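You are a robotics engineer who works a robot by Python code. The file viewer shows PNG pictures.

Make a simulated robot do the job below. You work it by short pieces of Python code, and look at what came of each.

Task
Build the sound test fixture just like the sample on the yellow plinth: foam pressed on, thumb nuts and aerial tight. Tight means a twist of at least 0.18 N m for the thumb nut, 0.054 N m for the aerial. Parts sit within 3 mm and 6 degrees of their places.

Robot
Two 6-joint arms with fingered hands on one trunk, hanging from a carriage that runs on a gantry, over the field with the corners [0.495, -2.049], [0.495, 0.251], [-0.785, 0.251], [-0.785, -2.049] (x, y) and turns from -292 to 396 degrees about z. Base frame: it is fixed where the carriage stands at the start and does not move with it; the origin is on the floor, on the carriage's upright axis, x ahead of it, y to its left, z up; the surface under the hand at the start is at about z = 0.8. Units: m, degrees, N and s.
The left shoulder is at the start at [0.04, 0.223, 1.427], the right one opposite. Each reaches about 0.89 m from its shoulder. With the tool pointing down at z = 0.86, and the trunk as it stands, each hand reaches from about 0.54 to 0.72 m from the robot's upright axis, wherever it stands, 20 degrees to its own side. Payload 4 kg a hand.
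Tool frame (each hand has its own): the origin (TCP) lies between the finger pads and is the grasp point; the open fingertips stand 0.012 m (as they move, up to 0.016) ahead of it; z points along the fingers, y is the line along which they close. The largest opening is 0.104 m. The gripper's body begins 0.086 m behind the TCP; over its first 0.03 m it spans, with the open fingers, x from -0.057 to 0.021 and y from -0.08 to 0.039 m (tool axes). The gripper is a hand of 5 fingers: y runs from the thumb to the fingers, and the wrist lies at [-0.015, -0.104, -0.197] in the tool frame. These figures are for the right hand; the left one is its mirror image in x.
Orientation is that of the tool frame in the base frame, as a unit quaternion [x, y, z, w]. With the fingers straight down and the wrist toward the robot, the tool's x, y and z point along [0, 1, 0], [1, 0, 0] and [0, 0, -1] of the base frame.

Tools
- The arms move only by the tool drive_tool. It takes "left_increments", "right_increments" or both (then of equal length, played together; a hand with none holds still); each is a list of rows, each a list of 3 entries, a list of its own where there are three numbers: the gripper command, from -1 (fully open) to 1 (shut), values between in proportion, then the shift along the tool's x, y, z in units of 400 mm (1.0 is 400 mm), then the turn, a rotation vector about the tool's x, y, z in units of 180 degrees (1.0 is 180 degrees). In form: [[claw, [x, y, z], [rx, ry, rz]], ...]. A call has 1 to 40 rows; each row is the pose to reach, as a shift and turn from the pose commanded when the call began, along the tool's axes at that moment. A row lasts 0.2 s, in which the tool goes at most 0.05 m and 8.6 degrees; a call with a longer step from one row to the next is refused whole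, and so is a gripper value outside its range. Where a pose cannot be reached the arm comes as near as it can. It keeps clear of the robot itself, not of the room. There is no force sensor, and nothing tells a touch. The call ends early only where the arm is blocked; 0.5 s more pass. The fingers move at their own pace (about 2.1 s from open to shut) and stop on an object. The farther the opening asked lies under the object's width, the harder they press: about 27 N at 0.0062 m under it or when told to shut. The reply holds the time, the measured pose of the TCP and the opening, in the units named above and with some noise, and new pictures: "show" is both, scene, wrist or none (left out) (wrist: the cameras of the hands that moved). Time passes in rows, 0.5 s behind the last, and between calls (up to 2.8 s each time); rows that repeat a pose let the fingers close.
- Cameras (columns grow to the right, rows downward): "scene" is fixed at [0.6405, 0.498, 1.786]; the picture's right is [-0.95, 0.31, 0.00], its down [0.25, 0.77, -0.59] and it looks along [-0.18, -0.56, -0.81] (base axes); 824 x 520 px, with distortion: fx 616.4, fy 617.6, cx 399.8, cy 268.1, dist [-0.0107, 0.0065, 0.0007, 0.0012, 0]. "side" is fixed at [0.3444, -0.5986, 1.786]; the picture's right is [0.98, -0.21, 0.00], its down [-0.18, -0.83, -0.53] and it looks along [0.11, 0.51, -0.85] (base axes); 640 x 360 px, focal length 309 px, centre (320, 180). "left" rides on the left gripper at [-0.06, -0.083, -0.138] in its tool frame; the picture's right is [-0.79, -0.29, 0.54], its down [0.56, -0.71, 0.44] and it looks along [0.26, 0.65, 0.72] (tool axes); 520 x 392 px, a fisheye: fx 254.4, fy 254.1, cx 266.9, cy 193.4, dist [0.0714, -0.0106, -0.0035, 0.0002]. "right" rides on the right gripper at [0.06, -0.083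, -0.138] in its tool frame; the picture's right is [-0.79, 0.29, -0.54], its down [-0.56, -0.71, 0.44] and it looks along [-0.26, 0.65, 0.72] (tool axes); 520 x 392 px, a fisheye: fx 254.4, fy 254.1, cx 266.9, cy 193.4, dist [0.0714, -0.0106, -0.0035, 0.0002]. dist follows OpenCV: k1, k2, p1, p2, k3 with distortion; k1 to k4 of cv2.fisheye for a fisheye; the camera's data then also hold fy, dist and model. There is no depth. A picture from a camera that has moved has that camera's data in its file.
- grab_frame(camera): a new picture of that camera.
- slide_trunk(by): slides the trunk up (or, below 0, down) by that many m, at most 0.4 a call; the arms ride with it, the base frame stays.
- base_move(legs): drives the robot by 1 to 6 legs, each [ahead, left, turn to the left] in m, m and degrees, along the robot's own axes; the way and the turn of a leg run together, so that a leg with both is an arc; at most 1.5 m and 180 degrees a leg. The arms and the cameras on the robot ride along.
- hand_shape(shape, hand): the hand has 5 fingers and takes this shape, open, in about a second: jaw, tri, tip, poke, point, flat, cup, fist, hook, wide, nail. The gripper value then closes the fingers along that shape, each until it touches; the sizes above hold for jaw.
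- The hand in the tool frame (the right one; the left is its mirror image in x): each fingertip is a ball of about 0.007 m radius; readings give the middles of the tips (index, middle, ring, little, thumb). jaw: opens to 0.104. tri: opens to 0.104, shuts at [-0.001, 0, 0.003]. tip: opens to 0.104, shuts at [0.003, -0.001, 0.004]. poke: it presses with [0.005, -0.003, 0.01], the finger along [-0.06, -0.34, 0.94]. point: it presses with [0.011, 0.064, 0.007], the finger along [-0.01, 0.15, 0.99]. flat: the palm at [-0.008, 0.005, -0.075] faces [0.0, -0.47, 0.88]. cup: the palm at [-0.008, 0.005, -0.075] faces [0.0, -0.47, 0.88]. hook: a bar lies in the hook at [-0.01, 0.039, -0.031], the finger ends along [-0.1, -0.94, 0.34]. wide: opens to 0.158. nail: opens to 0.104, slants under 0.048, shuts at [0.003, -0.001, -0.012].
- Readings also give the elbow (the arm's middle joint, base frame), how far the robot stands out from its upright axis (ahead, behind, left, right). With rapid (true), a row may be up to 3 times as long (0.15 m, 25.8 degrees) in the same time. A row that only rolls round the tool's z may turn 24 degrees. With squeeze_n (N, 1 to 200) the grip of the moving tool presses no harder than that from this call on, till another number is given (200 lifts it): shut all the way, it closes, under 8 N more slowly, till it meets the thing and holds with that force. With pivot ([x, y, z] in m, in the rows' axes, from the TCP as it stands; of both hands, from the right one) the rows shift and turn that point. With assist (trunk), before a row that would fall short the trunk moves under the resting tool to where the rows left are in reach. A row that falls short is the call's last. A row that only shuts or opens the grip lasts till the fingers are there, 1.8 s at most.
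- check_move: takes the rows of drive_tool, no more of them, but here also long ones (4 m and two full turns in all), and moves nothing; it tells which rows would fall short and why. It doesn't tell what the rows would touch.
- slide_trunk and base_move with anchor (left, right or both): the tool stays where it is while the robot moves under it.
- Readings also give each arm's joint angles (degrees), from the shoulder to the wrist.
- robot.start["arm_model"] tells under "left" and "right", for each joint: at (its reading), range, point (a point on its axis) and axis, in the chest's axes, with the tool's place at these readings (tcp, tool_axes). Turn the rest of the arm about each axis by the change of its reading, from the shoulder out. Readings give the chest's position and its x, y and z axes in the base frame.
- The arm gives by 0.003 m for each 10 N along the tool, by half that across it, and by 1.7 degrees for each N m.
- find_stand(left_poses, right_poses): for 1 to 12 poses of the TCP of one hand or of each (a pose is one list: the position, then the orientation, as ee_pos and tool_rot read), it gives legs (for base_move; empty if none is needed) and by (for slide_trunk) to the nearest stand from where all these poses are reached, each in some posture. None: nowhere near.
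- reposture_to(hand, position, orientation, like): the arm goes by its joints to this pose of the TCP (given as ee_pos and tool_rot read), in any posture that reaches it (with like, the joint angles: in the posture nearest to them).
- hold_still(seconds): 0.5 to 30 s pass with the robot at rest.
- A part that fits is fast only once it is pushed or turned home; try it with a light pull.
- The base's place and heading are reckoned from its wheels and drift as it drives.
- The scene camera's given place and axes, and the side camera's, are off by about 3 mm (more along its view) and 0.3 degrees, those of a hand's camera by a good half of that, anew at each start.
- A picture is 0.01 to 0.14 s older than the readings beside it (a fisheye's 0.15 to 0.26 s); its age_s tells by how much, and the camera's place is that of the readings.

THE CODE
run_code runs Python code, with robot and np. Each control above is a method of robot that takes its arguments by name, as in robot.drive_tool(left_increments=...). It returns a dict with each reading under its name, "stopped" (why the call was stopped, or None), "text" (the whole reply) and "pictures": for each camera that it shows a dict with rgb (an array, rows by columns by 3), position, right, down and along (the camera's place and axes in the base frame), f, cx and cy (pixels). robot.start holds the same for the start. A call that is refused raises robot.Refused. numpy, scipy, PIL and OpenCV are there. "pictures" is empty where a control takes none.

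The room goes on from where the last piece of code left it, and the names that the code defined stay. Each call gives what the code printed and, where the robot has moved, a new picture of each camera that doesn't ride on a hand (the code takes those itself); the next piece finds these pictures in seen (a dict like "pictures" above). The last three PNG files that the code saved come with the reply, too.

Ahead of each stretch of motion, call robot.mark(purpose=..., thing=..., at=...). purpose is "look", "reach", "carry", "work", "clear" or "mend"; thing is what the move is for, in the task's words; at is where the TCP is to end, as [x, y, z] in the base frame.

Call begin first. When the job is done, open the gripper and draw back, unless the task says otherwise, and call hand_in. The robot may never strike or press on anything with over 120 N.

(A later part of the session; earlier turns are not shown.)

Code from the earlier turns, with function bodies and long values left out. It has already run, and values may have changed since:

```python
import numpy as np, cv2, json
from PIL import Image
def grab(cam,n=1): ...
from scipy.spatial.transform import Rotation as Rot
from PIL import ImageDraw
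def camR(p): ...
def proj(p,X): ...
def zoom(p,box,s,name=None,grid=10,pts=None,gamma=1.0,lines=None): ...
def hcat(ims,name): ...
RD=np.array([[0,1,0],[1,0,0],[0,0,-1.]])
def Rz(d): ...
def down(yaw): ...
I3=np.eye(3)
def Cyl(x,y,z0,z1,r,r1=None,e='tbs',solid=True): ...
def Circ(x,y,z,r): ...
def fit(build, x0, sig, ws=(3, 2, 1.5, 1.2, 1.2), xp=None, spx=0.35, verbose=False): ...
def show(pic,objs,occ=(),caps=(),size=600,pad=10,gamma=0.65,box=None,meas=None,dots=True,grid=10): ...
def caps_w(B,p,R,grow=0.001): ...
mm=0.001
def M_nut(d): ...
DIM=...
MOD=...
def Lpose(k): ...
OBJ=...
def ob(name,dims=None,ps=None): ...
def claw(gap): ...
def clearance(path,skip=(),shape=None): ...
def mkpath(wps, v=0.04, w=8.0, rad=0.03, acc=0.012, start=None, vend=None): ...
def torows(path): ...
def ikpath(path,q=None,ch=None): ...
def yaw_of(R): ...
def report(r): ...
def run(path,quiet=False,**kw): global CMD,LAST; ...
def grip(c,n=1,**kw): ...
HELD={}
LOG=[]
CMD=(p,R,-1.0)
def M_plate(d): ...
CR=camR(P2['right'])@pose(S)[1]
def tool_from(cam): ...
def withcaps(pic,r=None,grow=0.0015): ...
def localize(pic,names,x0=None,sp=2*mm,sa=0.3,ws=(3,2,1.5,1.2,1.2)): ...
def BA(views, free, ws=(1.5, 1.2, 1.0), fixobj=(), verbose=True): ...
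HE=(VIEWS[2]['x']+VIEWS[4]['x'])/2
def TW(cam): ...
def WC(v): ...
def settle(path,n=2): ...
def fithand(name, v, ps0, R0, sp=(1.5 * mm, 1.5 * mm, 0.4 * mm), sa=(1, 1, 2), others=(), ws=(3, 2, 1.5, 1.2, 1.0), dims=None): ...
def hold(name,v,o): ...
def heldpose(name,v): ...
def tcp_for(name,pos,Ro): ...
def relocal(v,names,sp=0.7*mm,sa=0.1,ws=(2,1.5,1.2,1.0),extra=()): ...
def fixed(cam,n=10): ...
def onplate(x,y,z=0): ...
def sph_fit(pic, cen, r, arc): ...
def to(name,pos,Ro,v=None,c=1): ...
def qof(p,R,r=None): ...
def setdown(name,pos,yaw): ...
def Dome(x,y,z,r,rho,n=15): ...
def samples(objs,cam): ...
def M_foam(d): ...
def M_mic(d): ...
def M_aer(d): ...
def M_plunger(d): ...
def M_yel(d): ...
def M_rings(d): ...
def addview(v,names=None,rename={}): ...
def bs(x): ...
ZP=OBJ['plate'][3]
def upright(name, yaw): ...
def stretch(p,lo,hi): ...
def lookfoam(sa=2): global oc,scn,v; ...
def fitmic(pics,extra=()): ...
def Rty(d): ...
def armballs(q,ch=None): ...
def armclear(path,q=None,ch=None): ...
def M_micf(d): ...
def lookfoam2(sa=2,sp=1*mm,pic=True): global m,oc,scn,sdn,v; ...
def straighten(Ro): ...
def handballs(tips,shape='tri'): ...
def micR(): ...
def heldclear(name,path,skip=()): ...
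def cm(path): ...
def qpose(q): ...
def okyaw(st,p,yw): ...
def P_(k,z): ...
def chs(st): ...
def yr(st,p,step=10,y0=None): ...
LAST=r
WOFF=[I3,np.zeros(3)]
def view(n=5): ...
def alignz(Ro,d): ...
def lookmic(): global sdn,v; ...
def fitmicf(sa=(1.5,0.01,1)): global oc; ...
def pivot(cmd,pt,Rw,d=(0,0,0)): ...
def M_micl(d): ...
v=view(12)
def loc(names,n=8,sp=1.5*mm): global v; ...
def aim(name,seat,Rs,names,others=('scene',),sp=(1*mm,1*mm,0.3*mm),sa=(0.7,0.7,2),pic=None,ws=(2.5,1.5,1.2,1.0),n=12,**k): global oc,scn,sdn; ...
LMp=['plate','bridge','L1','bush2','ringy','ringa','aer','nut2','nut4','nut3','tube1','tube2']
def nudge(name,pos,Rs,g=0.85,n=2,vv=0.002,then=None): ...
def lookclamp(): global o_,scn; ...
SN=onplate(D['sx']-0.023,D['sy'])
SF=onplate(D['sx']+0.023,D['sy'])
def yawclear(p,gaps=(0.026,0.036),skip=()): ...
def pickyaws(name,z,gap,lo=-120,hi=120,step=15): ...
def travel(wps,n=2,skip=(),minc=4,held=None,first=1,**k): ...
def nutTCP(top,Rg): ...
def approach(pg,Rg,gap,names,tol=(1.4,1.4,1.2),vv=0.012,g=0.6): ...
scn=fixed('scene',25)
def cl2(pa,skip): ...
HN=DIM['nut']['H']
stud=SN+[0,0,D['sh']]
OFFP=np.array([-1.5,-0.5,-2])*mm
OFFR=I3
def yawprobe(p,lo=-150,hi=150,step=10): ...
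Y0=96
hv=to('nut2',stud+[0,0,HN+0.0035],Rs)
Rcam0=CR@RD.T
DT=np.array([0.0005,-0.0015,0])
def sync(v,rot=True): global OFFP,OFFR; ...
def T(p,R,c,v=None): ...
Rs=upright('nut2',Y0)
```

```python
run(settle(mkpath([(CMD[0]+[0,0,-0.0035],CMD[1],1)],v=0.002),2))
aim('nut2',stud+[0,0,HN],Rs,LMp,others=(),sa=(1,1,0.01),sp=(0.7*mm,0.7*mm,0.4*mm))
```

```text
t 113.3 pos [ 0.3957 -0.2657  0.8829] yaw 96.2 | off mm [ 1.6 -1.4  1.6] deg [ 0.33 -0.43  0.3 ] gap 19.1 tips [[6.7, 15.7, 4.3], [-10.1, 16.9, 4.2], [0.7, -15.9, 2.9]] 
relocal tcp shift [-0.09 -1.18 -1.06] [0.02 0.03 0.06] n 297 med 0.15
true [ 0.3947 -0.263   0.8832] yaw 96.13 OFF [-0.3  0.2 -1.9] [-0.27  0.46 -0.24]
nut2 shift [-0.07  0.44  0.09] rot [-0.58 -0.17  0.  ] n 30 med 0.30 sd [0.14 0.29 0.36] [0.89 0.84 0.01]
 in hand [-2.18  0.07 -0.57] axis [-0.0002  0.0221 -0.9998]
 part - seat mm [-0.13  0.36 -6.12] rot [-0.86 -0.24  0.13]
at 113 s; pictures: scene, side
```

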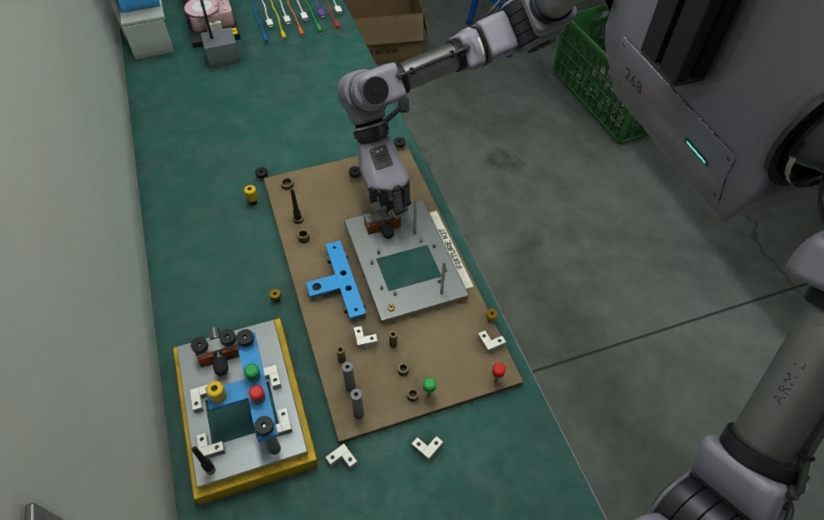

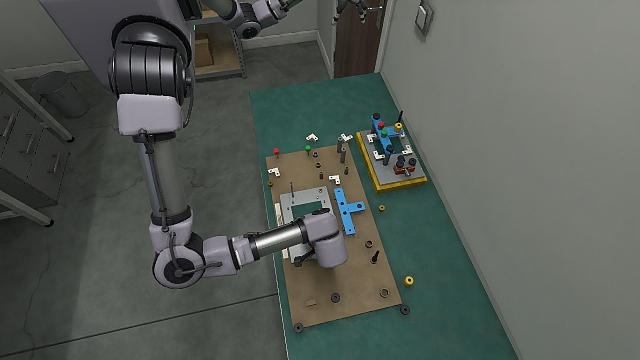

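```python
run(settle(mkpath([(CMD[0]+[0,0,-0.0025],CMD[1],1)],v=0.002),2))
aim('nut2',stud+[0,0,HN],Rs,LMp,others=(),sa=(1,1,0.01),sp=(0.5*mm,0.5*mm,0.6*mm),pic=[])
```

```text
t 114.2 pos [ 0.3958 -0.2655  0.8824] yaw 96.2 | off mm [ 1.7 -1.2  3.6] deg [ 0.22 -0.44  0.3 ] gap 19.6 tips [[6.7, 15.7, 4.3], [-10.7, 16.7, 3.5], [0.7, -15.9, 2.9]] 
relocal tcp shift [-0.12 -1.09 -0.84] [0.09 0.1  0.04] n 291 med 0.17
true [ 0.3948 -0.2627  0.8828] yaw 96.15 OFF [-0.4 -0.  -4. ] [-0.13  0.42 -0.27]
nut2 shift [0.05 0.15 0.28] rot [-0.36 -0.43  0.  ] n 30 med 0.27 sd [0.15 0.32 0.45] [0.88 0.85 0.01]
 in hand [-2.24  0.21 -0.84] axis [ 0.0065  0.0291 -0.9996]
 part - seat mm [ 0.01  0.72 -6.21] rot [-1.36 -0.63  0.15]
at 114 s; pictures: scene, side, a.png
```

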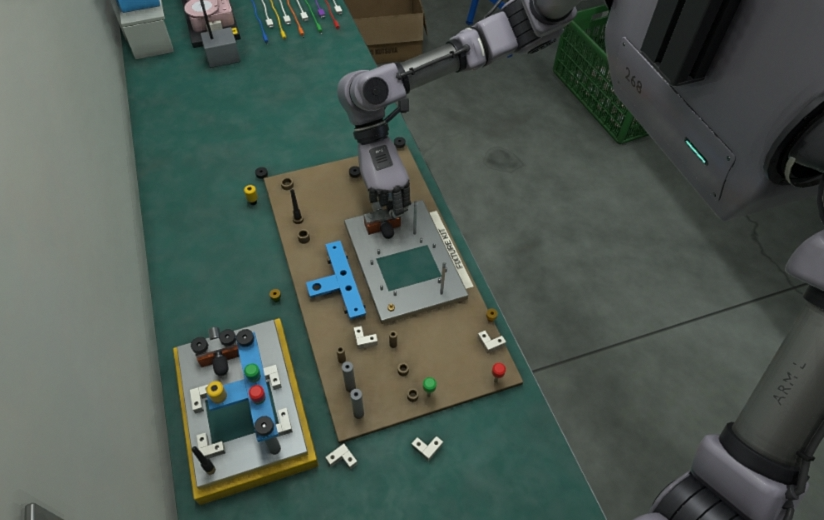

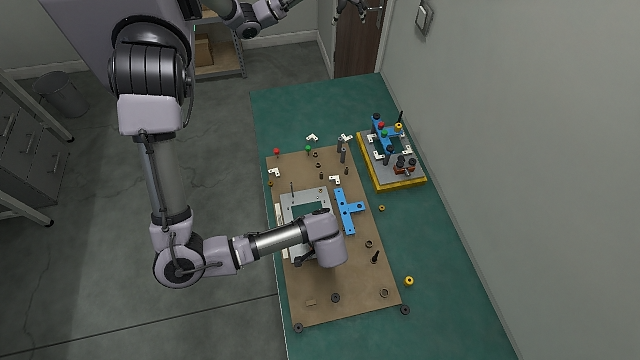

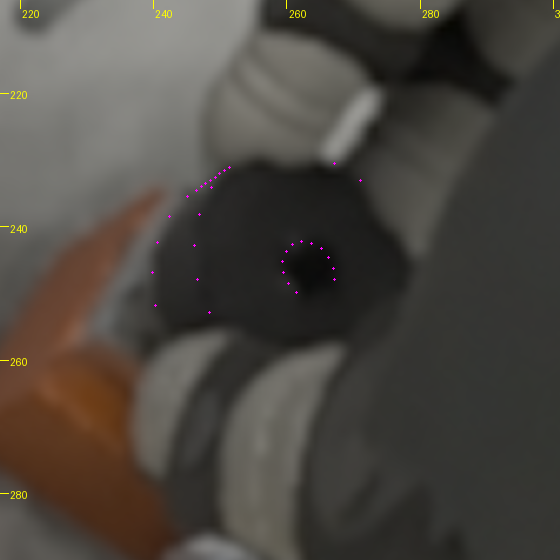

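```python
robot.mark(purpose='work',thing='thumb nut',at=(v['p']+[0,0,-0.004]).tolist())
AX=stud.copy(); NOFF=np.array([-0.0021,0.0001,0])
def nutpose(yw,z,c): 
    R=down(yw); return T(np.array([AX[0],AX[1],z])-R@NOFF,R,c)
def stroke(y0,y1,z0,z1,c=1,w=8.4):
    n=int(np.ceil(abs(y1-y0)/w))+2; s=np.r_[0.35,0.75,np.ones(n-4),0.75,0.35]; s=np.cumsum(s)/s.sum()
    while np.abs(np.diff(np.r_[0,s])*(y1-y0)).max()>w:
        n+=1; s=np.r_[0.35,0.75,np.ones(n-4),0.75,0.35]; s=np.cumsum(s)/s.sum()
    return [nutpose(y0+(y1-y0)*a,z0+(z1-z0)*a,c) for a in s]
OFFP=np.array([-0.4,0.1,-1.8])*mm; OFFR=Rot.from_rotvec(np.radians([-0.1,0.15,0])).as_matrix()
z0=CMD[0][2]-OFFP[2]; print(z0)
path=settle(stroke(96,-40,z0,z0-0.0003),2); print(cm(path),clearance(path,skip=('clamp',)))
run(path)
aim('nut2',stud+[0,0,HN],Rs,LMp,others=('scene',),sa=(1,1,0.01),sp=(0.5*mm,0.5*mm,0.5*mm),pic=['plate'])
```

```text
0.880630690535372
every row is in reach {'plate': np.float64(5.3), 'micl': np.float64(7.0), 'cradle': np.float64(10.5)}
t 118.5 pos [ 0.3995 -0.2611  0.882 ] yaw -39.7 | off mm [ 2.5 -1.2  3.5] deg [ 0.14 -0.51  0.31] gap 19.7 tips [[6.8, 14.9, 2.5], [-10.7, 16.7, 3.5], [-0.1, -16.6, 2.9]] 
relocal tcp shift [-1.67  0.16  0.5 ] [-0.09 -0.02 -0.04] n 579 med 0.14
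true [ 0.3989 -0.2612  0.882 ] yaw -39.71 OFF [-1.   0.  -3.5] [-0.28  0.48 -0.29]
nut2 shift [-0.53 -0.33  0.42] rot [ 0.31  0.35 -0.  ] n 68 med 0.23 sd [0.12 0.24 0.33] [0.72 0.84 0.01]
 in hand [-2.83  0.02 -1.26] axis [ 0.0062  0.0372 -0.9993]
 part - seat mm [ 0.11 -0.42 -6.62] rot [  -1.21    2.24 -135.69]
at 119 s; pictures: scene, side, a.png
```

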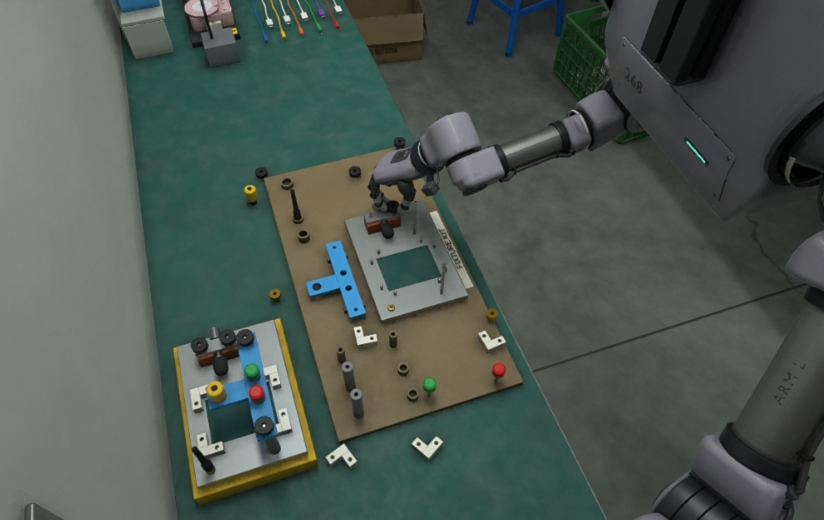

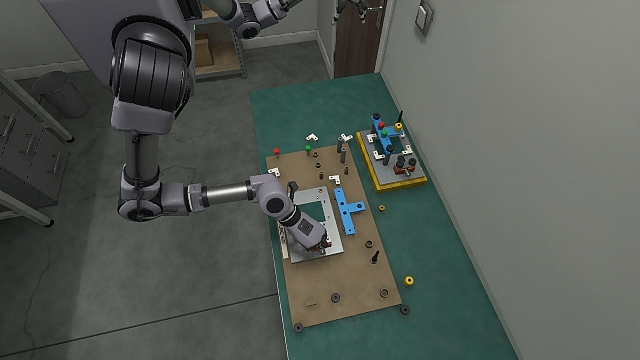

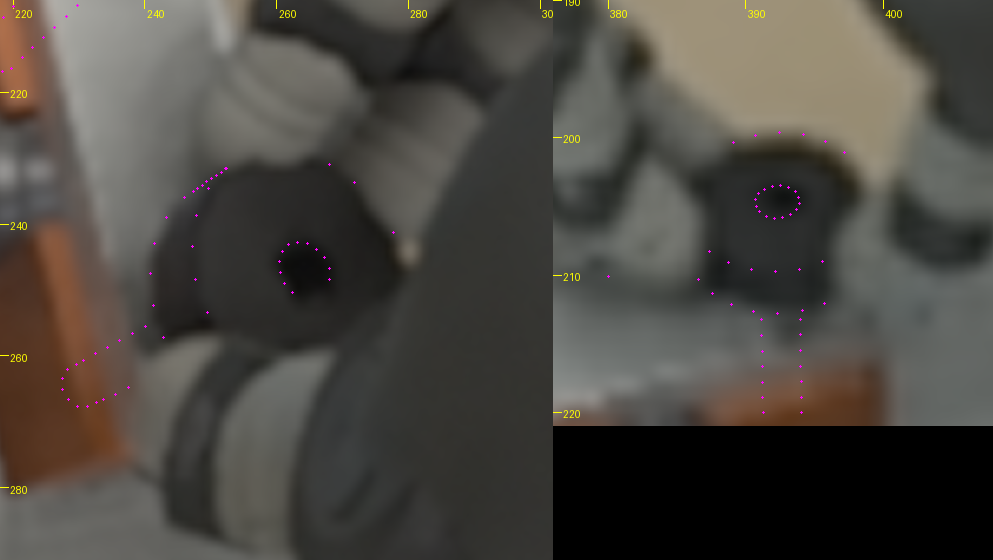

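```python
def nutz(z0,ax=None,pics=None,name='nut'):
    ax=AX if ax is None else ax; pr=MOD[name](DIM[name]); occ=[ob(k) for k in OBJ if k not in HELD and k!=CUR]
    x,inf=fit(lambda x:[(q,[(pr,I3,np.array([ax[0]+x[0],ax[1]+x[1],z0+x[2]]))],occ,v['caps']) for q in(pics or [v['c']])],np.zeros(3),[0.15*mm,0.15*mm,2*mm],(2.5,1.5,1.2,1))
    print('nut top over plate %.2f'%((z0+x[2]-ZP)*1e3),'sd %.2f'%(inf['sd'][2]*1e3),'xy',(x[:2]*1e3).round(2),'n',inf['n'],'med %.2f'%inf['med']); return z0+x[2]
CUR='nut2'
nutz(ZP+0.053); nutz(ZP+0.053,pics=[scn])
def showballs(pic,B,box,s):
    im=zoom(pic,box,s,gamma=0.7); d=ImageDraw.Draw(im); uv=proj(pic,B[:,:3]); r=B[:,3]*pic['f']/((B[:,:3]-pic['position'])@camR(pic)[2])
    m=np.zeros((im.height,im.width),np.uint8)
    for (a,b),q in zip((uv-box[:2])*s,r*s): cv2.circle(m,(int(a),int(b)),int(q),1,-1)
    a=np.array(im); a[cv2.morphologyEx(m,cv2.MORPH_GRADIENT,np.ones((2,2)))>0]=(0,255,255); return Image.fromarray(a)
B=caps_w(handballs(v['tips']),v['p'],v['R'],0)
hcat([showballs(scn,B,(355,135,450,225),7),showballs(fixed('side',10),B,(285,200,345,260),10)],'a.png')
```

```text
nut top over plate 53.28 sd 0.27 xy [-0.03 -0.02] n 34 med 0.29
nut top over plate 53.08 sd 0.32 xy [-0.04  0.01] n 36 med 0.19
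at 119 s; pictures: a.png
```

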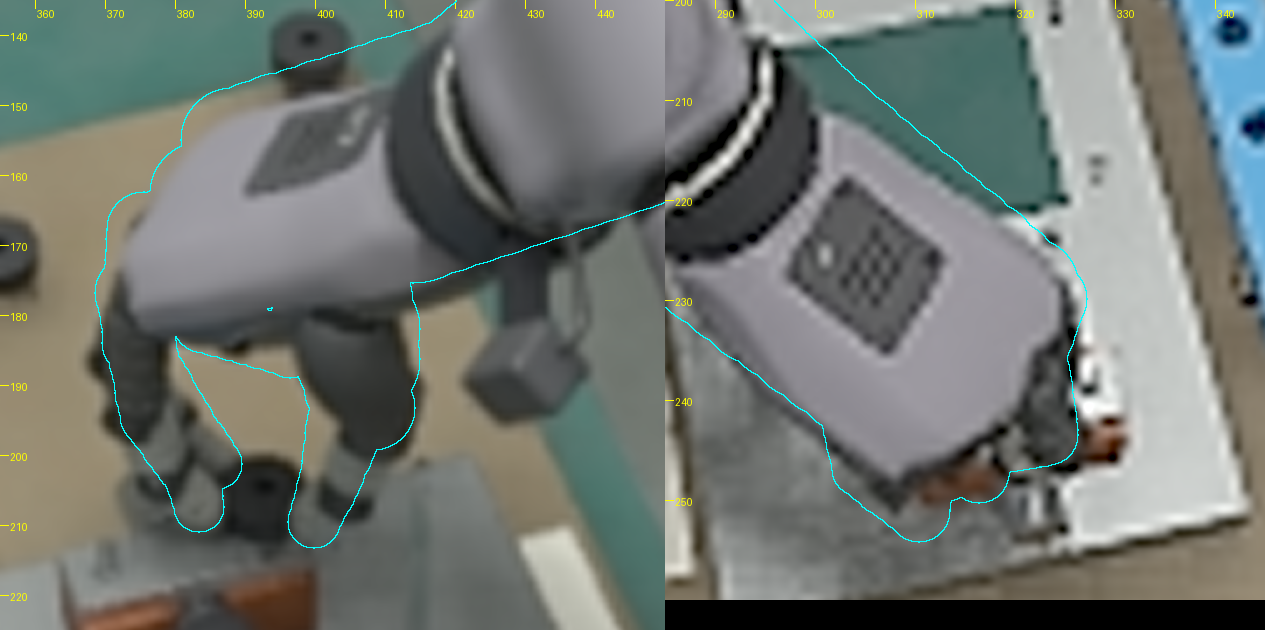

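```python
run(settle(mkpath([(CMD[0]+[0,0,0.0042],CMD[1],1)],v=0.002),2))
loc(LMp,15); scn=fixed('scene',25); nutz(ZP+0.054); nutz(ZP+0.054,pics=[scn])
```

```text
t 119.6 pos [ 0.3998 -0.2622  0.8834] yaw -39.7 | off mm [ 2.8 -2.3  0.7] deg [ 0.2  -0.36  0.31] gap 19.5 tips [[6.9, 15.7, 4.2], [-10.3, 17.2, 3.7], [-0.1, -16.6, 2.9]] 
relocal tcp shift [-0.49  0.52 -1.59] [-0.1   0.09 -0.07] n 581 med 0.15
true [ 0.3987 -0.261   0.8829] yaw -39.72 OFF [-0.8 -0.2 -0.2] [-0.29  0.38 -0.28]
nut top over plate 52.83 sd 0.26 xy [-0.11 -0.04] n 35 med 0.36
nut top over plate 53.23 sd 0.31 xy [-0.03  0.01] n 37 med 0.17
at 120 s; pictures: scene, side
```

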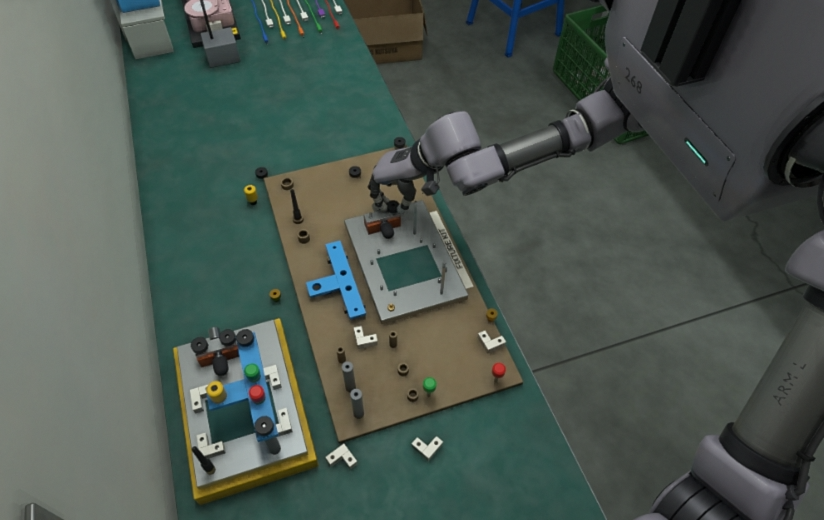

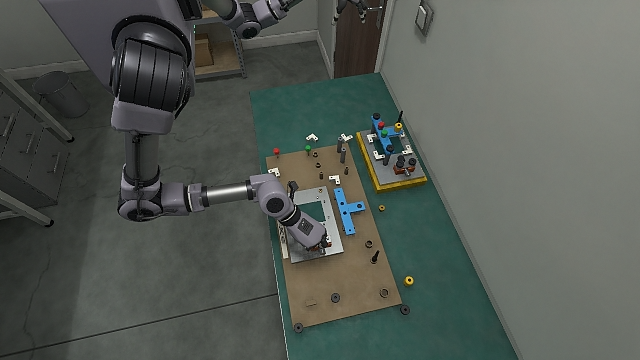

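```python
def roll(dy,c,w=14,first=None):
    # rows that only roll about the nut's axis; dy is the change of yaw (negative: clockwise from above)
    for n in range(4,40):
        s=np.r_[0.35,0.75,np.ones(n-4),0.75,0.35]; s=np.cumsum(s)/s.sum()
        if np.abs(np.diff(np.r_[0,s])*dy).max()<=w: break
    return [(dy*a,c) for a in s]
def runroll(seq,quiet=False,**kw):
    global CMD,LAST
    pv=NOFF-DT; p0,R0,_=CMD
    rows=[[float(c),[0,0,0],[0,0,float(-y/180)]] for y,c in seq]
    r=robot.drive_tool(right_increments=rows,pivot=pv.tolist(),**kw); LAST=r
    R1=R0@Rz(-seq[-1][0]); CMD=(p0+R0@pv-R1@pv,R1,seq[-1][1]); LOG.append((CMD,r))
    if not quiet or r['stopped']: report(r)
    if r['stopped']: print(r['text'][:300]); raise RuntimeError('stopped')
ZN=ZP+0.053; CO=claw(0.036)
OFFP=np.array([-0.6,0,-1.6])*mm; OFFR=Rot.from_rotvec(np.radians([0,0,0])).as_matrix()
w=nutpose(-40,ZN-0.001,1); run([(w[0],w[1],1),(w[0],w[1],CO)],quiet=True)
runroll(roll(136,CO,w=15)+[(136,CO)])
loc(LMp,15); nutz(ZN); print((v['R'].T@(np.r_[AX[:2],ZN]-v['p'])*1e3).round(1))
show(v['c'],[(M_nut(DIM['nut']),I3,np.r_[AX[:2],ZN])],caps=v['caps'],size=500,pad=15,gamma=0.5).save('a.png')
```

```text
t 123.9 pos [ 0.3965 -0.2678  0.8822] yaw 96.1 | off mm [ 2.5 -2.9  1.1] deg [ 0.48 -0.32  0.07] gap 36.6 tips [[8.1, 24.7, 4.3], [-10.0, 25.1, 4.5], [-0.3, -26.1, 3.3]] 
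relocal tcp shift [1.44 0.44 0.14] [ 0.05 -0.08  0.04] n 299 med 0.15
true [ 0.396  -0.2637  0.8827] yaw 95.88 OFF [-1.6  0.3 -1.6] [-0.33  0.48  0.12]
nut top over plate 53.30 sd 0.25 xy [ 0.02 -0.  ] n 45 med 0.32
[-1.1  0.5 -1. ]
at 124 s; pictures: scene, side, a.png
```

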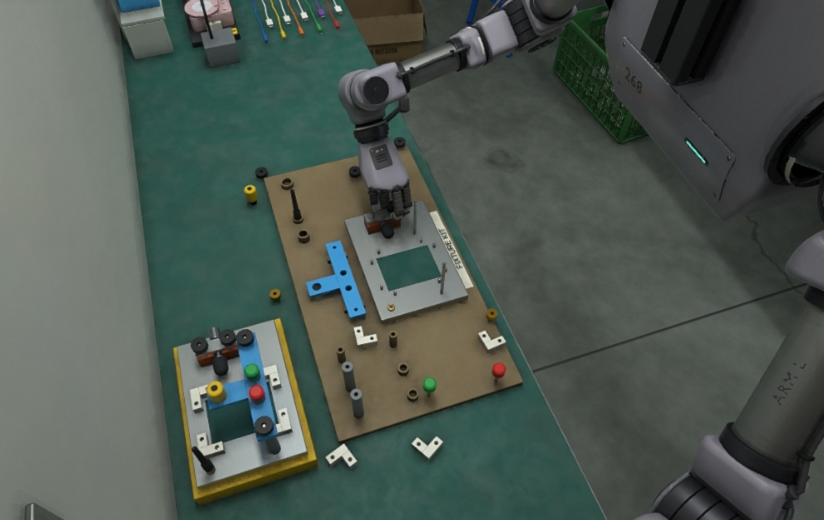

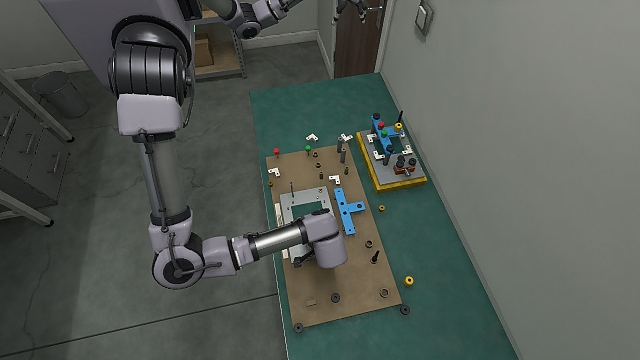

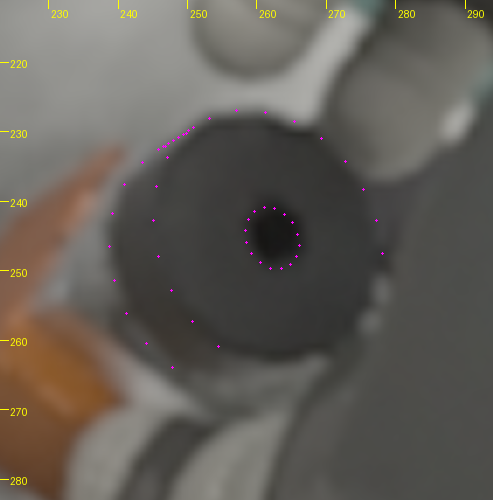

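```python
run([(CMD[0],CMD[1],1),(CMD[0]+[0,0,-0.0012],CMD[1],1)],quiet=True,squeeze_n=12)
runroll(roll(-136,1,w=12)+[(-136,1)])
loc(LMp,15); scn=fixed('scene',30); nutz(ZN); nutz(ZN,pics=[scn])
```

```text
t 128.6 pos [ 0.3984 -0.2616  0.8822] yaw -39.9 | off mm [ 1.6 -1.6  2.3] deg [ 0.25 -0.26  0.05] gap 19.0 tips [[6.4, 15.7, 3.9], [-9.5, 18.5, 4.4], [-0.3, -15.7, 3.3]] 
relocal tcp shift [-0.21  0.5  -0.5 ] [-0.74  0.72  1.12] n 584 med 0.15
true [ 0.3982 -0.2608  0.8822] yaw -38.67 OFF [-0.5 -0.5 -2.3] [-0.22  0.16 -1.33]
nut top over plate 52.74 sd 0.26 xy [-0.09 -0.05] n 35 med 0.30
nut top over plate 52.72 sd 0.32 xy [-0.05  0.02] n 36 med 0.20
at 129 s; pictures: scene, side
```

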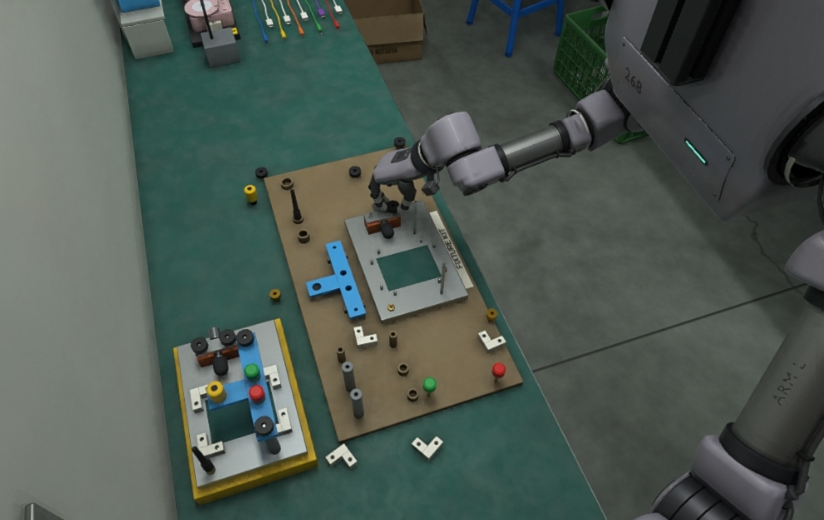

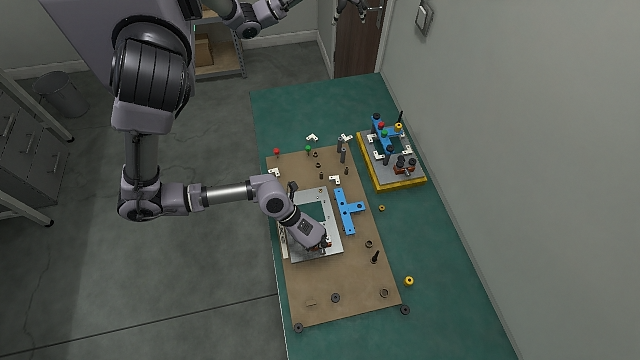

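```python
def cycle(span,dz,co=None,wb=18,wf=14,hold=1,**kw):
    global CMD,LAST
    co=CO if co is None else co; pv=NOFF-DT; p0,R0,_=CMD; sh=[0,0,float(dz/0.4)]
    rows=[[float(co),[0,0,0],[0,0,0]]]
    rows+=[[float(co),sh,[0,0,float(-y/180)]] for y,c in roll(span,co,w=wb)]
    rows+=[[1.0,sh,[0,0,float(-span/180)]]]
    rows+=[[1.0,sh,[0,0,float(-(span+y)/180)]] for y,c in roll(-span,1,w=wf)]+[[1.0,sh,[0,0,0]]]*hold
    r=robot.drive_tool(right_increments=rows,pivot=pv.tolist(),**kw); LAST=r; CMD=(p0+R0@np.array([0,0,dz]),R0,1); LOG.append((CMD,r)); report(r)
    if r['stopped']: print(r['text'][:300]); raise RuntimeError('stopped')
def scenez(z0,name='nut'):
    global scn
    p,R=CMD[0]-OFFP-CMD[1]@DT,CMD[1]; v['caps']=caps_w(handballs(LAST['right_fingertips']),p,R,0.001); scn=fixed('scene',20); return nutz(z0,pics=[scn],name=name)
ZN=ZP+0.0527; OFFP=np.array([-0.6,0,-1.6])*mm
for i in range(5):
    cycle(138,0.0001 if i==0 else 0.0004,hold=0); ZN=scenez(ZN-0.0004)
```

```text
t 136.3 pos [ 0.4001 -0.2634  0.8804] yaw -39.8 | off mm [ 3.3 -3.4  0.6] deg [ 0.25 -0.26  0.16] gap 18.9 tips [[7.5, 15.6, 4.2], [-10.1, 17.1, 3.5], [0.6, -17.0, 1.7]] 
nut top over plate 52.72 sd 0.32 xy [-0.03  0.  ] n 34 med 0.22
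t 143.8 pos [ 0.3994 -0.2619  0.8805] yaw -40.0 | off mm [ 2.6 -1.9  1.1] deg [ 0.35 -0.21 -0.05] gap 17.5 tips [[7.5, 15.6, 4.2], [-10.1, 17.1, 3.5], [-0.6, -16.4, 2.9]] 
nut top over plate 52.05 sd 0.37 xy [-0.01  0.01] n 33 med 0.31
t 151.6 pos [ 0.3995 -0.2605  0.8806] yaw -39.9 | off mm [ 2.7 -0.5  1.6] deg [ 0.15 -0.06  0.05] gap 19.1 tips [[7.0, 15.9, 3.9], [-9.4, 18.0, 4.0], [-1.1, -15.7, 2.4]] 
nut top over plate 51.77 sd 0.35 xy [-0. -0.] n 37 med 0.27
t 159.3 pos [ 0.3992 -0.2603  0.879 ] yaw -39.9 | off mm [ 2.4 -0.3  0.4] deg [ 0.51 -0.27  0.05] gap 20.3 tips [[7.8, 15.2, 4.4], [-10.2, 18.2, 3.3], [-0.2, -17.7, 1.9]] 
nut top over plate 51.21 sd 0.32 xy [-0.01  0.  ] n 35 med 0.20
t 166.5 pos [ 0.3997 -0.2601  0.8801] yaw -40.3 | off mm [ 2.9 -0.1  1.9] deg [ 0.04 -0.36 -0.31] gap 18.6 tips [[7.0, 14.5, 3.9], [-9.6, 16.3, 3.0], [-0.1, -15.3, 3.5]] 
nut top over plate 50.77 sd 0.33 xy [-0.01  0.  ] n 31 med 0.18
at 166 s; pictures: scene, side
```

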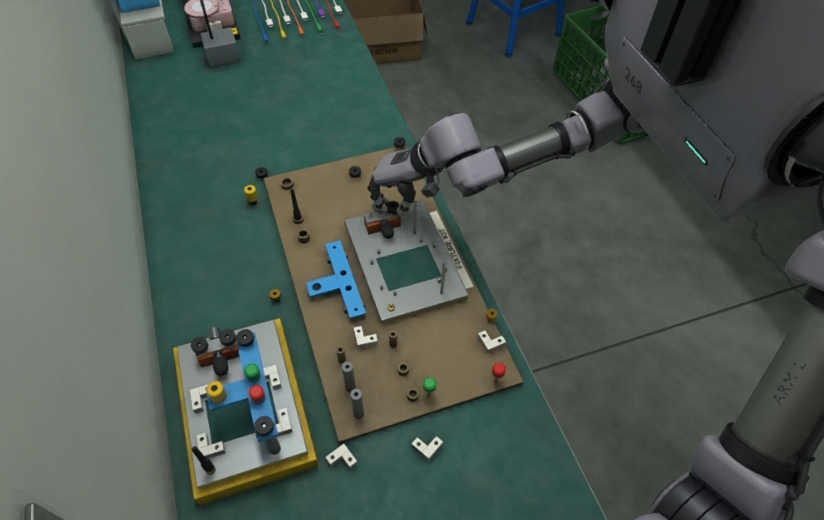

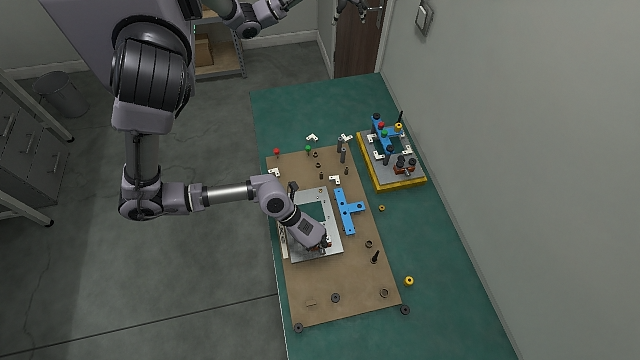

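```python
def tipshift(a,b):
    out=[]
    for box in[(246,208,272,230),(272,218,292,238),(235,256,262,282)]:
        x0,y0,x1,y1=box; A=a['f32'].mean(2).astype(np.float32); B=b['f32'].mean(2).astype(np.float32); s=4
        up=lambda I:cv2.resize(I,None,fx=s,fy=s,interpolation=cv2.INTER_CUBIC)
        t=up(A[y0:y1,x0:x1]); I=up(B[y0-7:y1+7,x0-7:x1+7]); r=cv2.matchTemplate(I,t,cv2.TM_CCOEFF_NORMED); _,mx,_,l=cv2.minMaxLoc(r)
        out.append((l[0]/s-7,l[1]/s-7))
    return out
REF=grab('right',10); ENDS=[REF]
for i in range(4):
    cycle(138,0.0003,hold=1); ZN=scenez(ZN-0.0003); ENDS.append(grab('right',10)); print('   tips px',tipshift(REF,ENDS[-1]))
hcat([zoom(e,(228,200,298,290),4,gamma=0.55) for e in ENDS],'a.png')
```

```text
t 174.1 pos [ 0.3997 -0.2621  0.8787] yaw -40.3 | off mm [ 2.9 -2.1  0.8] deg [ 0.04 -0.36 -0.31] gap 20.1 tips [[6.4, 15.0, 3.6], [-9.6, 16.3, 3.0], [0.3, -16.7, 2.2]] 
nut top over plate 50.58 sd 0.32 xy [-0.02  0.  ] n 33 med 0.21
   tips px [(-0.25, 0.25), (0.0, -0.25), (0.25, 0.25)]
t 181.5 pos [ 0.3978 -0.2611  0.8786] yaw -39.8 | off mm [ 1.  -1.1  1. ] deg [ 0.05 -0.1   0.16] gap 20.3 tips [[7.4, 16.3, 2.7], [-9.9, 18.2, 3.8], [-0.2, -15.5, 3.8]] 
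nut top over plate 50.18 sd 0.32 xy [ 0.01 -0.  ] n 32 med 0.17
   tips px [(1.25, -3.0), (0.25, -0.5), (0.5, -1.0)]
t 188.9 pos [ 0.3986 -0.2627  0.8791] yaw -40.0 | off mm [ 1.8 -2.7  1.8] deg [ 0.31  0.15 -0.05] gap 20.3 tips [[7.4, 16.3, 2.7], [-9.1, 17.1, 4.4], [0.0, -17.0, 3.6]] 
nut top over plate 49.13 sd 0.38 xy [-0.    0.01] n 28 med 0.43
   tips px [(1.0, -2.5), (0.0, 0.5), (-0.5, 0.0)]
t 196.3 pos [ 0.3985 -0.2609  0.8758] yaw -39.8 | off mm [ 1.7 -0.9 -1.2] deg [ 0.19 -0.42  0.16] gap 17.8 tips [[6.4, 15.1, 3.6], [-10.5, 16.8, 4.0], [0.2, -15.5, 3.2]] 
nut top over plate 48.20 sd 0.38 xy [-0.02  0.01] n 30 med 0.41
   tips px [(0.25, -1.0), (0.0, -0.25), (0.5, -0.75)]
at 196 s; pictures: scene, side, a.png
```

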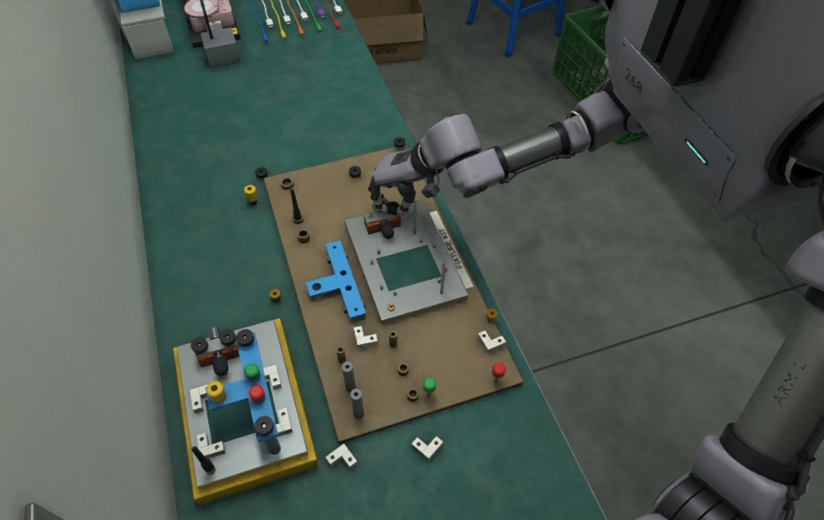

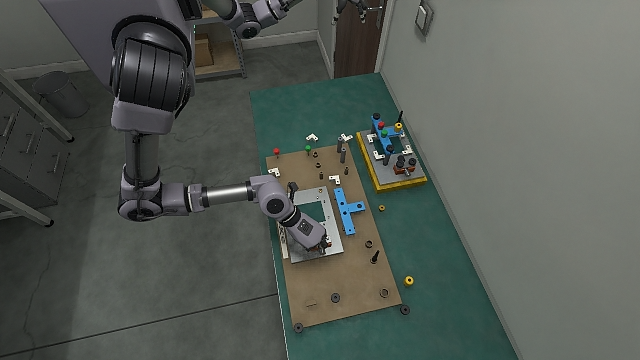

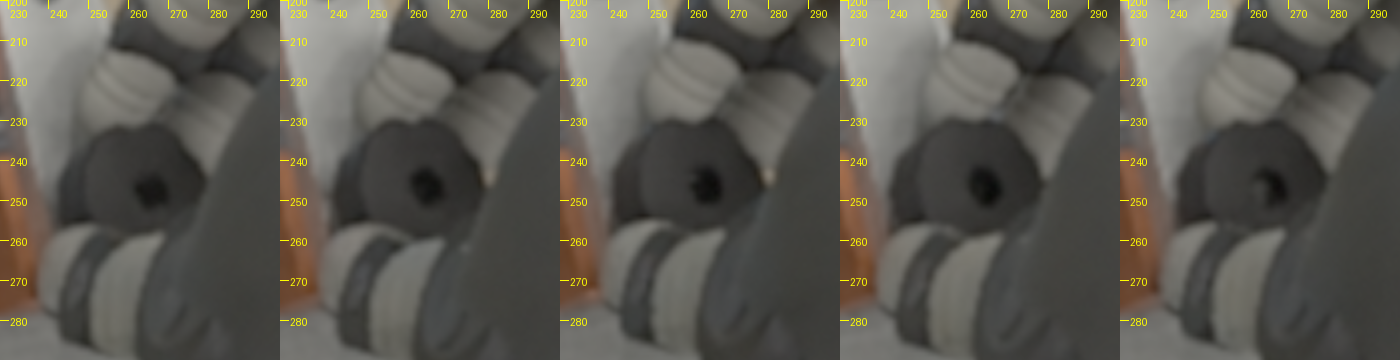

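```python
DIM['nut']['r']=12.9*mm
def M_nut(d): return [Cyl(0,0,-d['h'],0,d['r']),Cyl(0,0,-d['H'],-d['h'],d['r2'],e='')]+([Circ(0,0,0,d['hr'])] if d.get('hole',1) else [])
MOD['nut']=M_nut
loc(LMp,20); scn=fixed('scene',40)
for hl in(1,0):
    DIM['nut']['hole']=hl; nutz(ZP+0.049); nutz(ZP+0.049,pics=[scn])
DIM['nut']['hole']=1
n_=(M_nut(DIM['nut']),I3,np.r_[AX[:2],ZP+0.0485])
hcat([show(v['c'],[n_],caps=v['caps'],size=550,pad=14,gamma=0.5),show(scn,[n_,ob('clamp')],caps=v['caps'],size=700,pad=4,gamma=0.6)],'a.png')
```

```text
relocal tcp shift [-0.57 -0.09 -0.26] [-0.95  1.11  0.87] n 580 med 0.13
true [ 0.3987 -0.2602  0.8782] yaw -38.31 OFF [-1.  -1.1 -1.2] [-0.48  0.34 -1.69]
nut top over plate 49.35 sd 0.27 xy [0.06 0.02] n 29 med 0.31
nut top over plate 48.33 sd 0.39 xy [-0.01  0.01] n 31 med 0.37
nut top over plate 49.23 sd 0.29 xy [0.04 0.02] n 21 med 0.27
nut top over plate 48.85 sd 0.40 xy [-0.  0.] n 15 med 0.19
at 196 s; pictures: a.png
```

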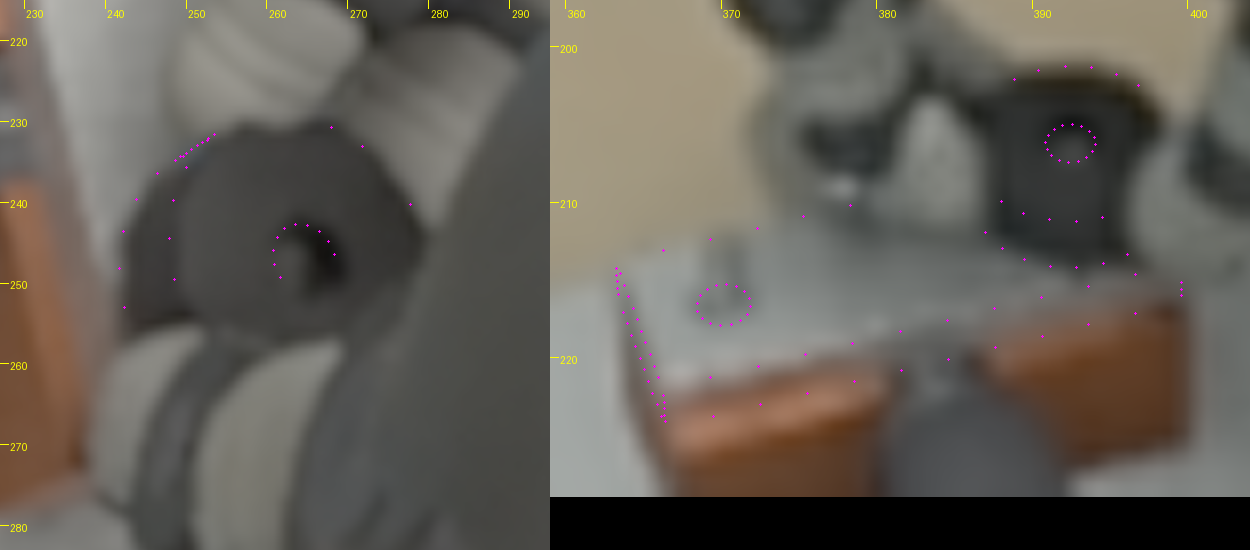

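```python
def tw():
    t=np.array(LAST['right_fingertips']); return round(((t[0,0]+t[1,0])/2-t[4,0])*1e3,1)
DIM['nut']['hole']=0
for i in range(2):
    cycle(138,0.0002,hold=2); ZN=scenez(ZP+0.0488); ENDS.append(grab('right',10)); print('   tips px',tipshift(REF,ENDS[-1]),'tw',tw())
hcat([zoom(e,(228,200,298,290),4.5,gamma=0.55) for e in ENDS[-3:]],'a.png')
```

```text
t 204.0 pos [ 0.4039 -0.2572  0.8794] yaw -39.9 | off mm [7.1 2.8 2.6] deg [ 0.5  -0.53  0.05] gap 12.9 tips [[5.0, 8.3, 2.1], [-9.8, 16.6, 4.8], [1.8, -12.7, 3.0]] 
nut top over plate 48.75 sd 0.45 xy [-0.01  0.  ] n 9 med 0.12
   tips px [(-1.25, 5.0), (-1.5, 0.5), (-1.25, -6.5)] tw -4.2
t 211.5 pos [ 0.4047 -0.2564  0.878 ] yaw -39.6 | off mm [7.9 3.6 1.4] deg [ 0.65 -0.58  0.41] gap 16.4 tips [[6.0, 10.8, 2.0], [-9.4, 17.9, 4.4], [1.7, -14.2, 3.1]] 
nut top over plate 48.96 sd 0.43 xy [-0.01  0.  ] n 10 med 0.13
   tips px [(0.0, 2.25), (-1.0, 0.25), (-1.0, -4.5)] tw -3.4
at 212 s; pictures: scene, side, a.png
```

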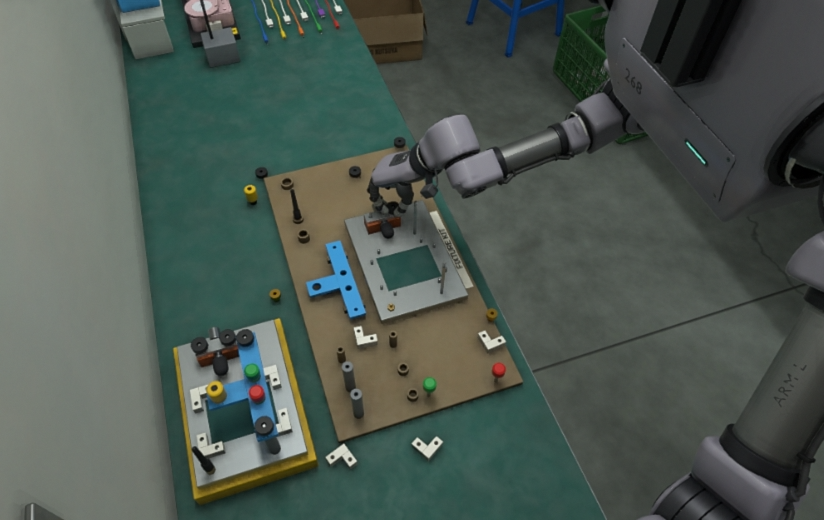

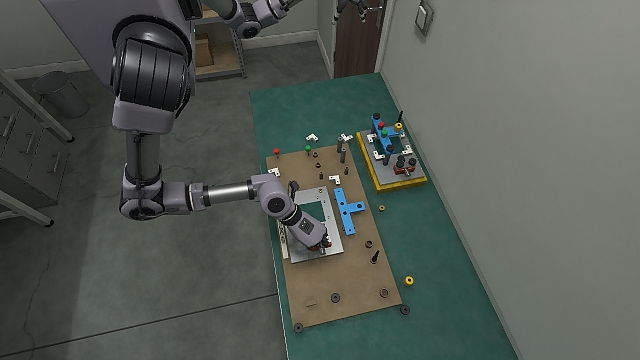

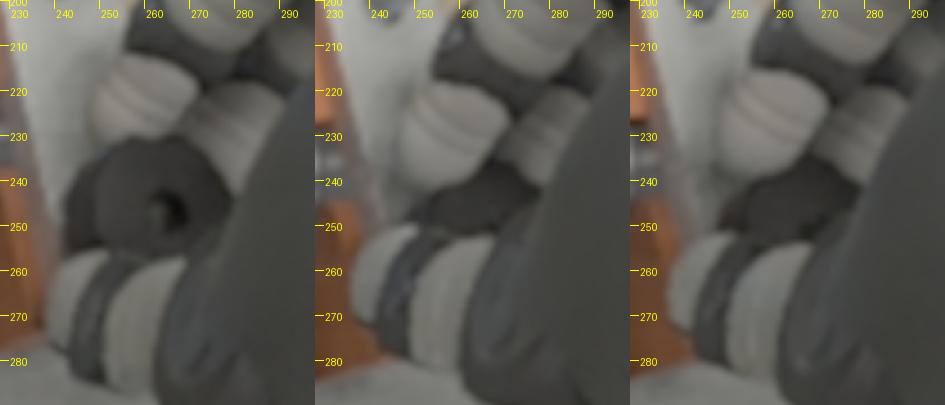

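```python
def precise_yaw(): 
    loc(LMp,15); return yaw_of(v['R'])-yaw_of(CMD[1]), (v['R'].T@(np.r_[AX[:2],v['p'][2]]-v['p'])*1e3).round(1)
runroll([(0,CO)]+roll(45,CO,w=15)+[(45,1),(45,1)],squeeze_n=25); print(precise_yaw())
runroll(roll(-30,1,w=7)+[(-30,1)]*2); print(precise_yaw(),tw())
a=zoom(v,(228,200,298,290),4.5,gamma=0.55)
runroll([(0,CO),(0,CO)]); print(precise_yaw()); nutz(ZP+0.0488)
hcat([a,zoom(v,(228,200,298,290),4.5,gamma=0.55)],'a.png')
```

```text
t 215.6 pos [ 0.3964 -0.2631  0.877 ] yaw 4.8 | off mm [ 1.8 -2.5  0.4] deg [-0.08 -0.08 -0.22] gap 19.0 tips [[6.6, 17.4, 3.6], [-10.0, 17.1, 3.7], [-1.1, -15.9, 3.0]] 
relocal tcp shift [-0.16  0.58 -0.23] [ 0.02 -0.01 -0.01] n 814 med 0.15
true [ 0.3954 -0.2613  0.878 ] yaw 4.78 OFF [ 0.7  0.4 -1.4] [0.19 0.12 0.22]
(np.float64(-0.2169998661229382), array([-1.8,  1.5,  0. ]))
t 217.8 pos [ 0.3991 -0.2592  0.8777] yaw -24.7 | off mm [3.  0.8 1.1] deg [ 0.44 -0.26  0.35] gap 17.7 tips [[6.5, 12.3, 2.5], [-9.8, 18.0, 3.1], [-1.9, -14.7, 1.2]] 
relocal tcp shift [-0.17  0.06 -0.4 ] [-0.02 -0.02  0.03] n 782 med 0.12
true [ 0.3985 -0.2575  0.8779] yaw -24.71 OFF [-1.3 -3.6 -1.4] [-0.38  0.25 -0.29]
(np.float64(0.28968000648634273), array([-5.7,  0.9, -0. ])) 0.2
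t 219.5 pos [ 0.3979 -0.2615  0.8792] yaw -24.9 | off mm [ 1.8 -1.5  2.6] deg [ 0.32 -0.07  0.09] gap 37.2 tips [[8.7, 24.9, 4.1], [-9.9, 24.6, 3.9], [-0.2, -26.0, 3.0]] 
relocal tcp shift [-0.51 -0.07 -0.72] [-0.    0.05  0.05] n 767 med 0.13
true [ 0.3973 -0.2605  0.8789] yaw -24.97 OFF [-0.1 -0.5 -2.3] [-0.16  0.09 -0.03]
(np.float64(0.027055952563198815), array([-2.4,  0.8, -0. ]))
nut top over plate 48.88 sd 0.25 xy [-0.05 -0.01] n 33 med 0.32
at 220 s; pictures: scene, side, a.png
```

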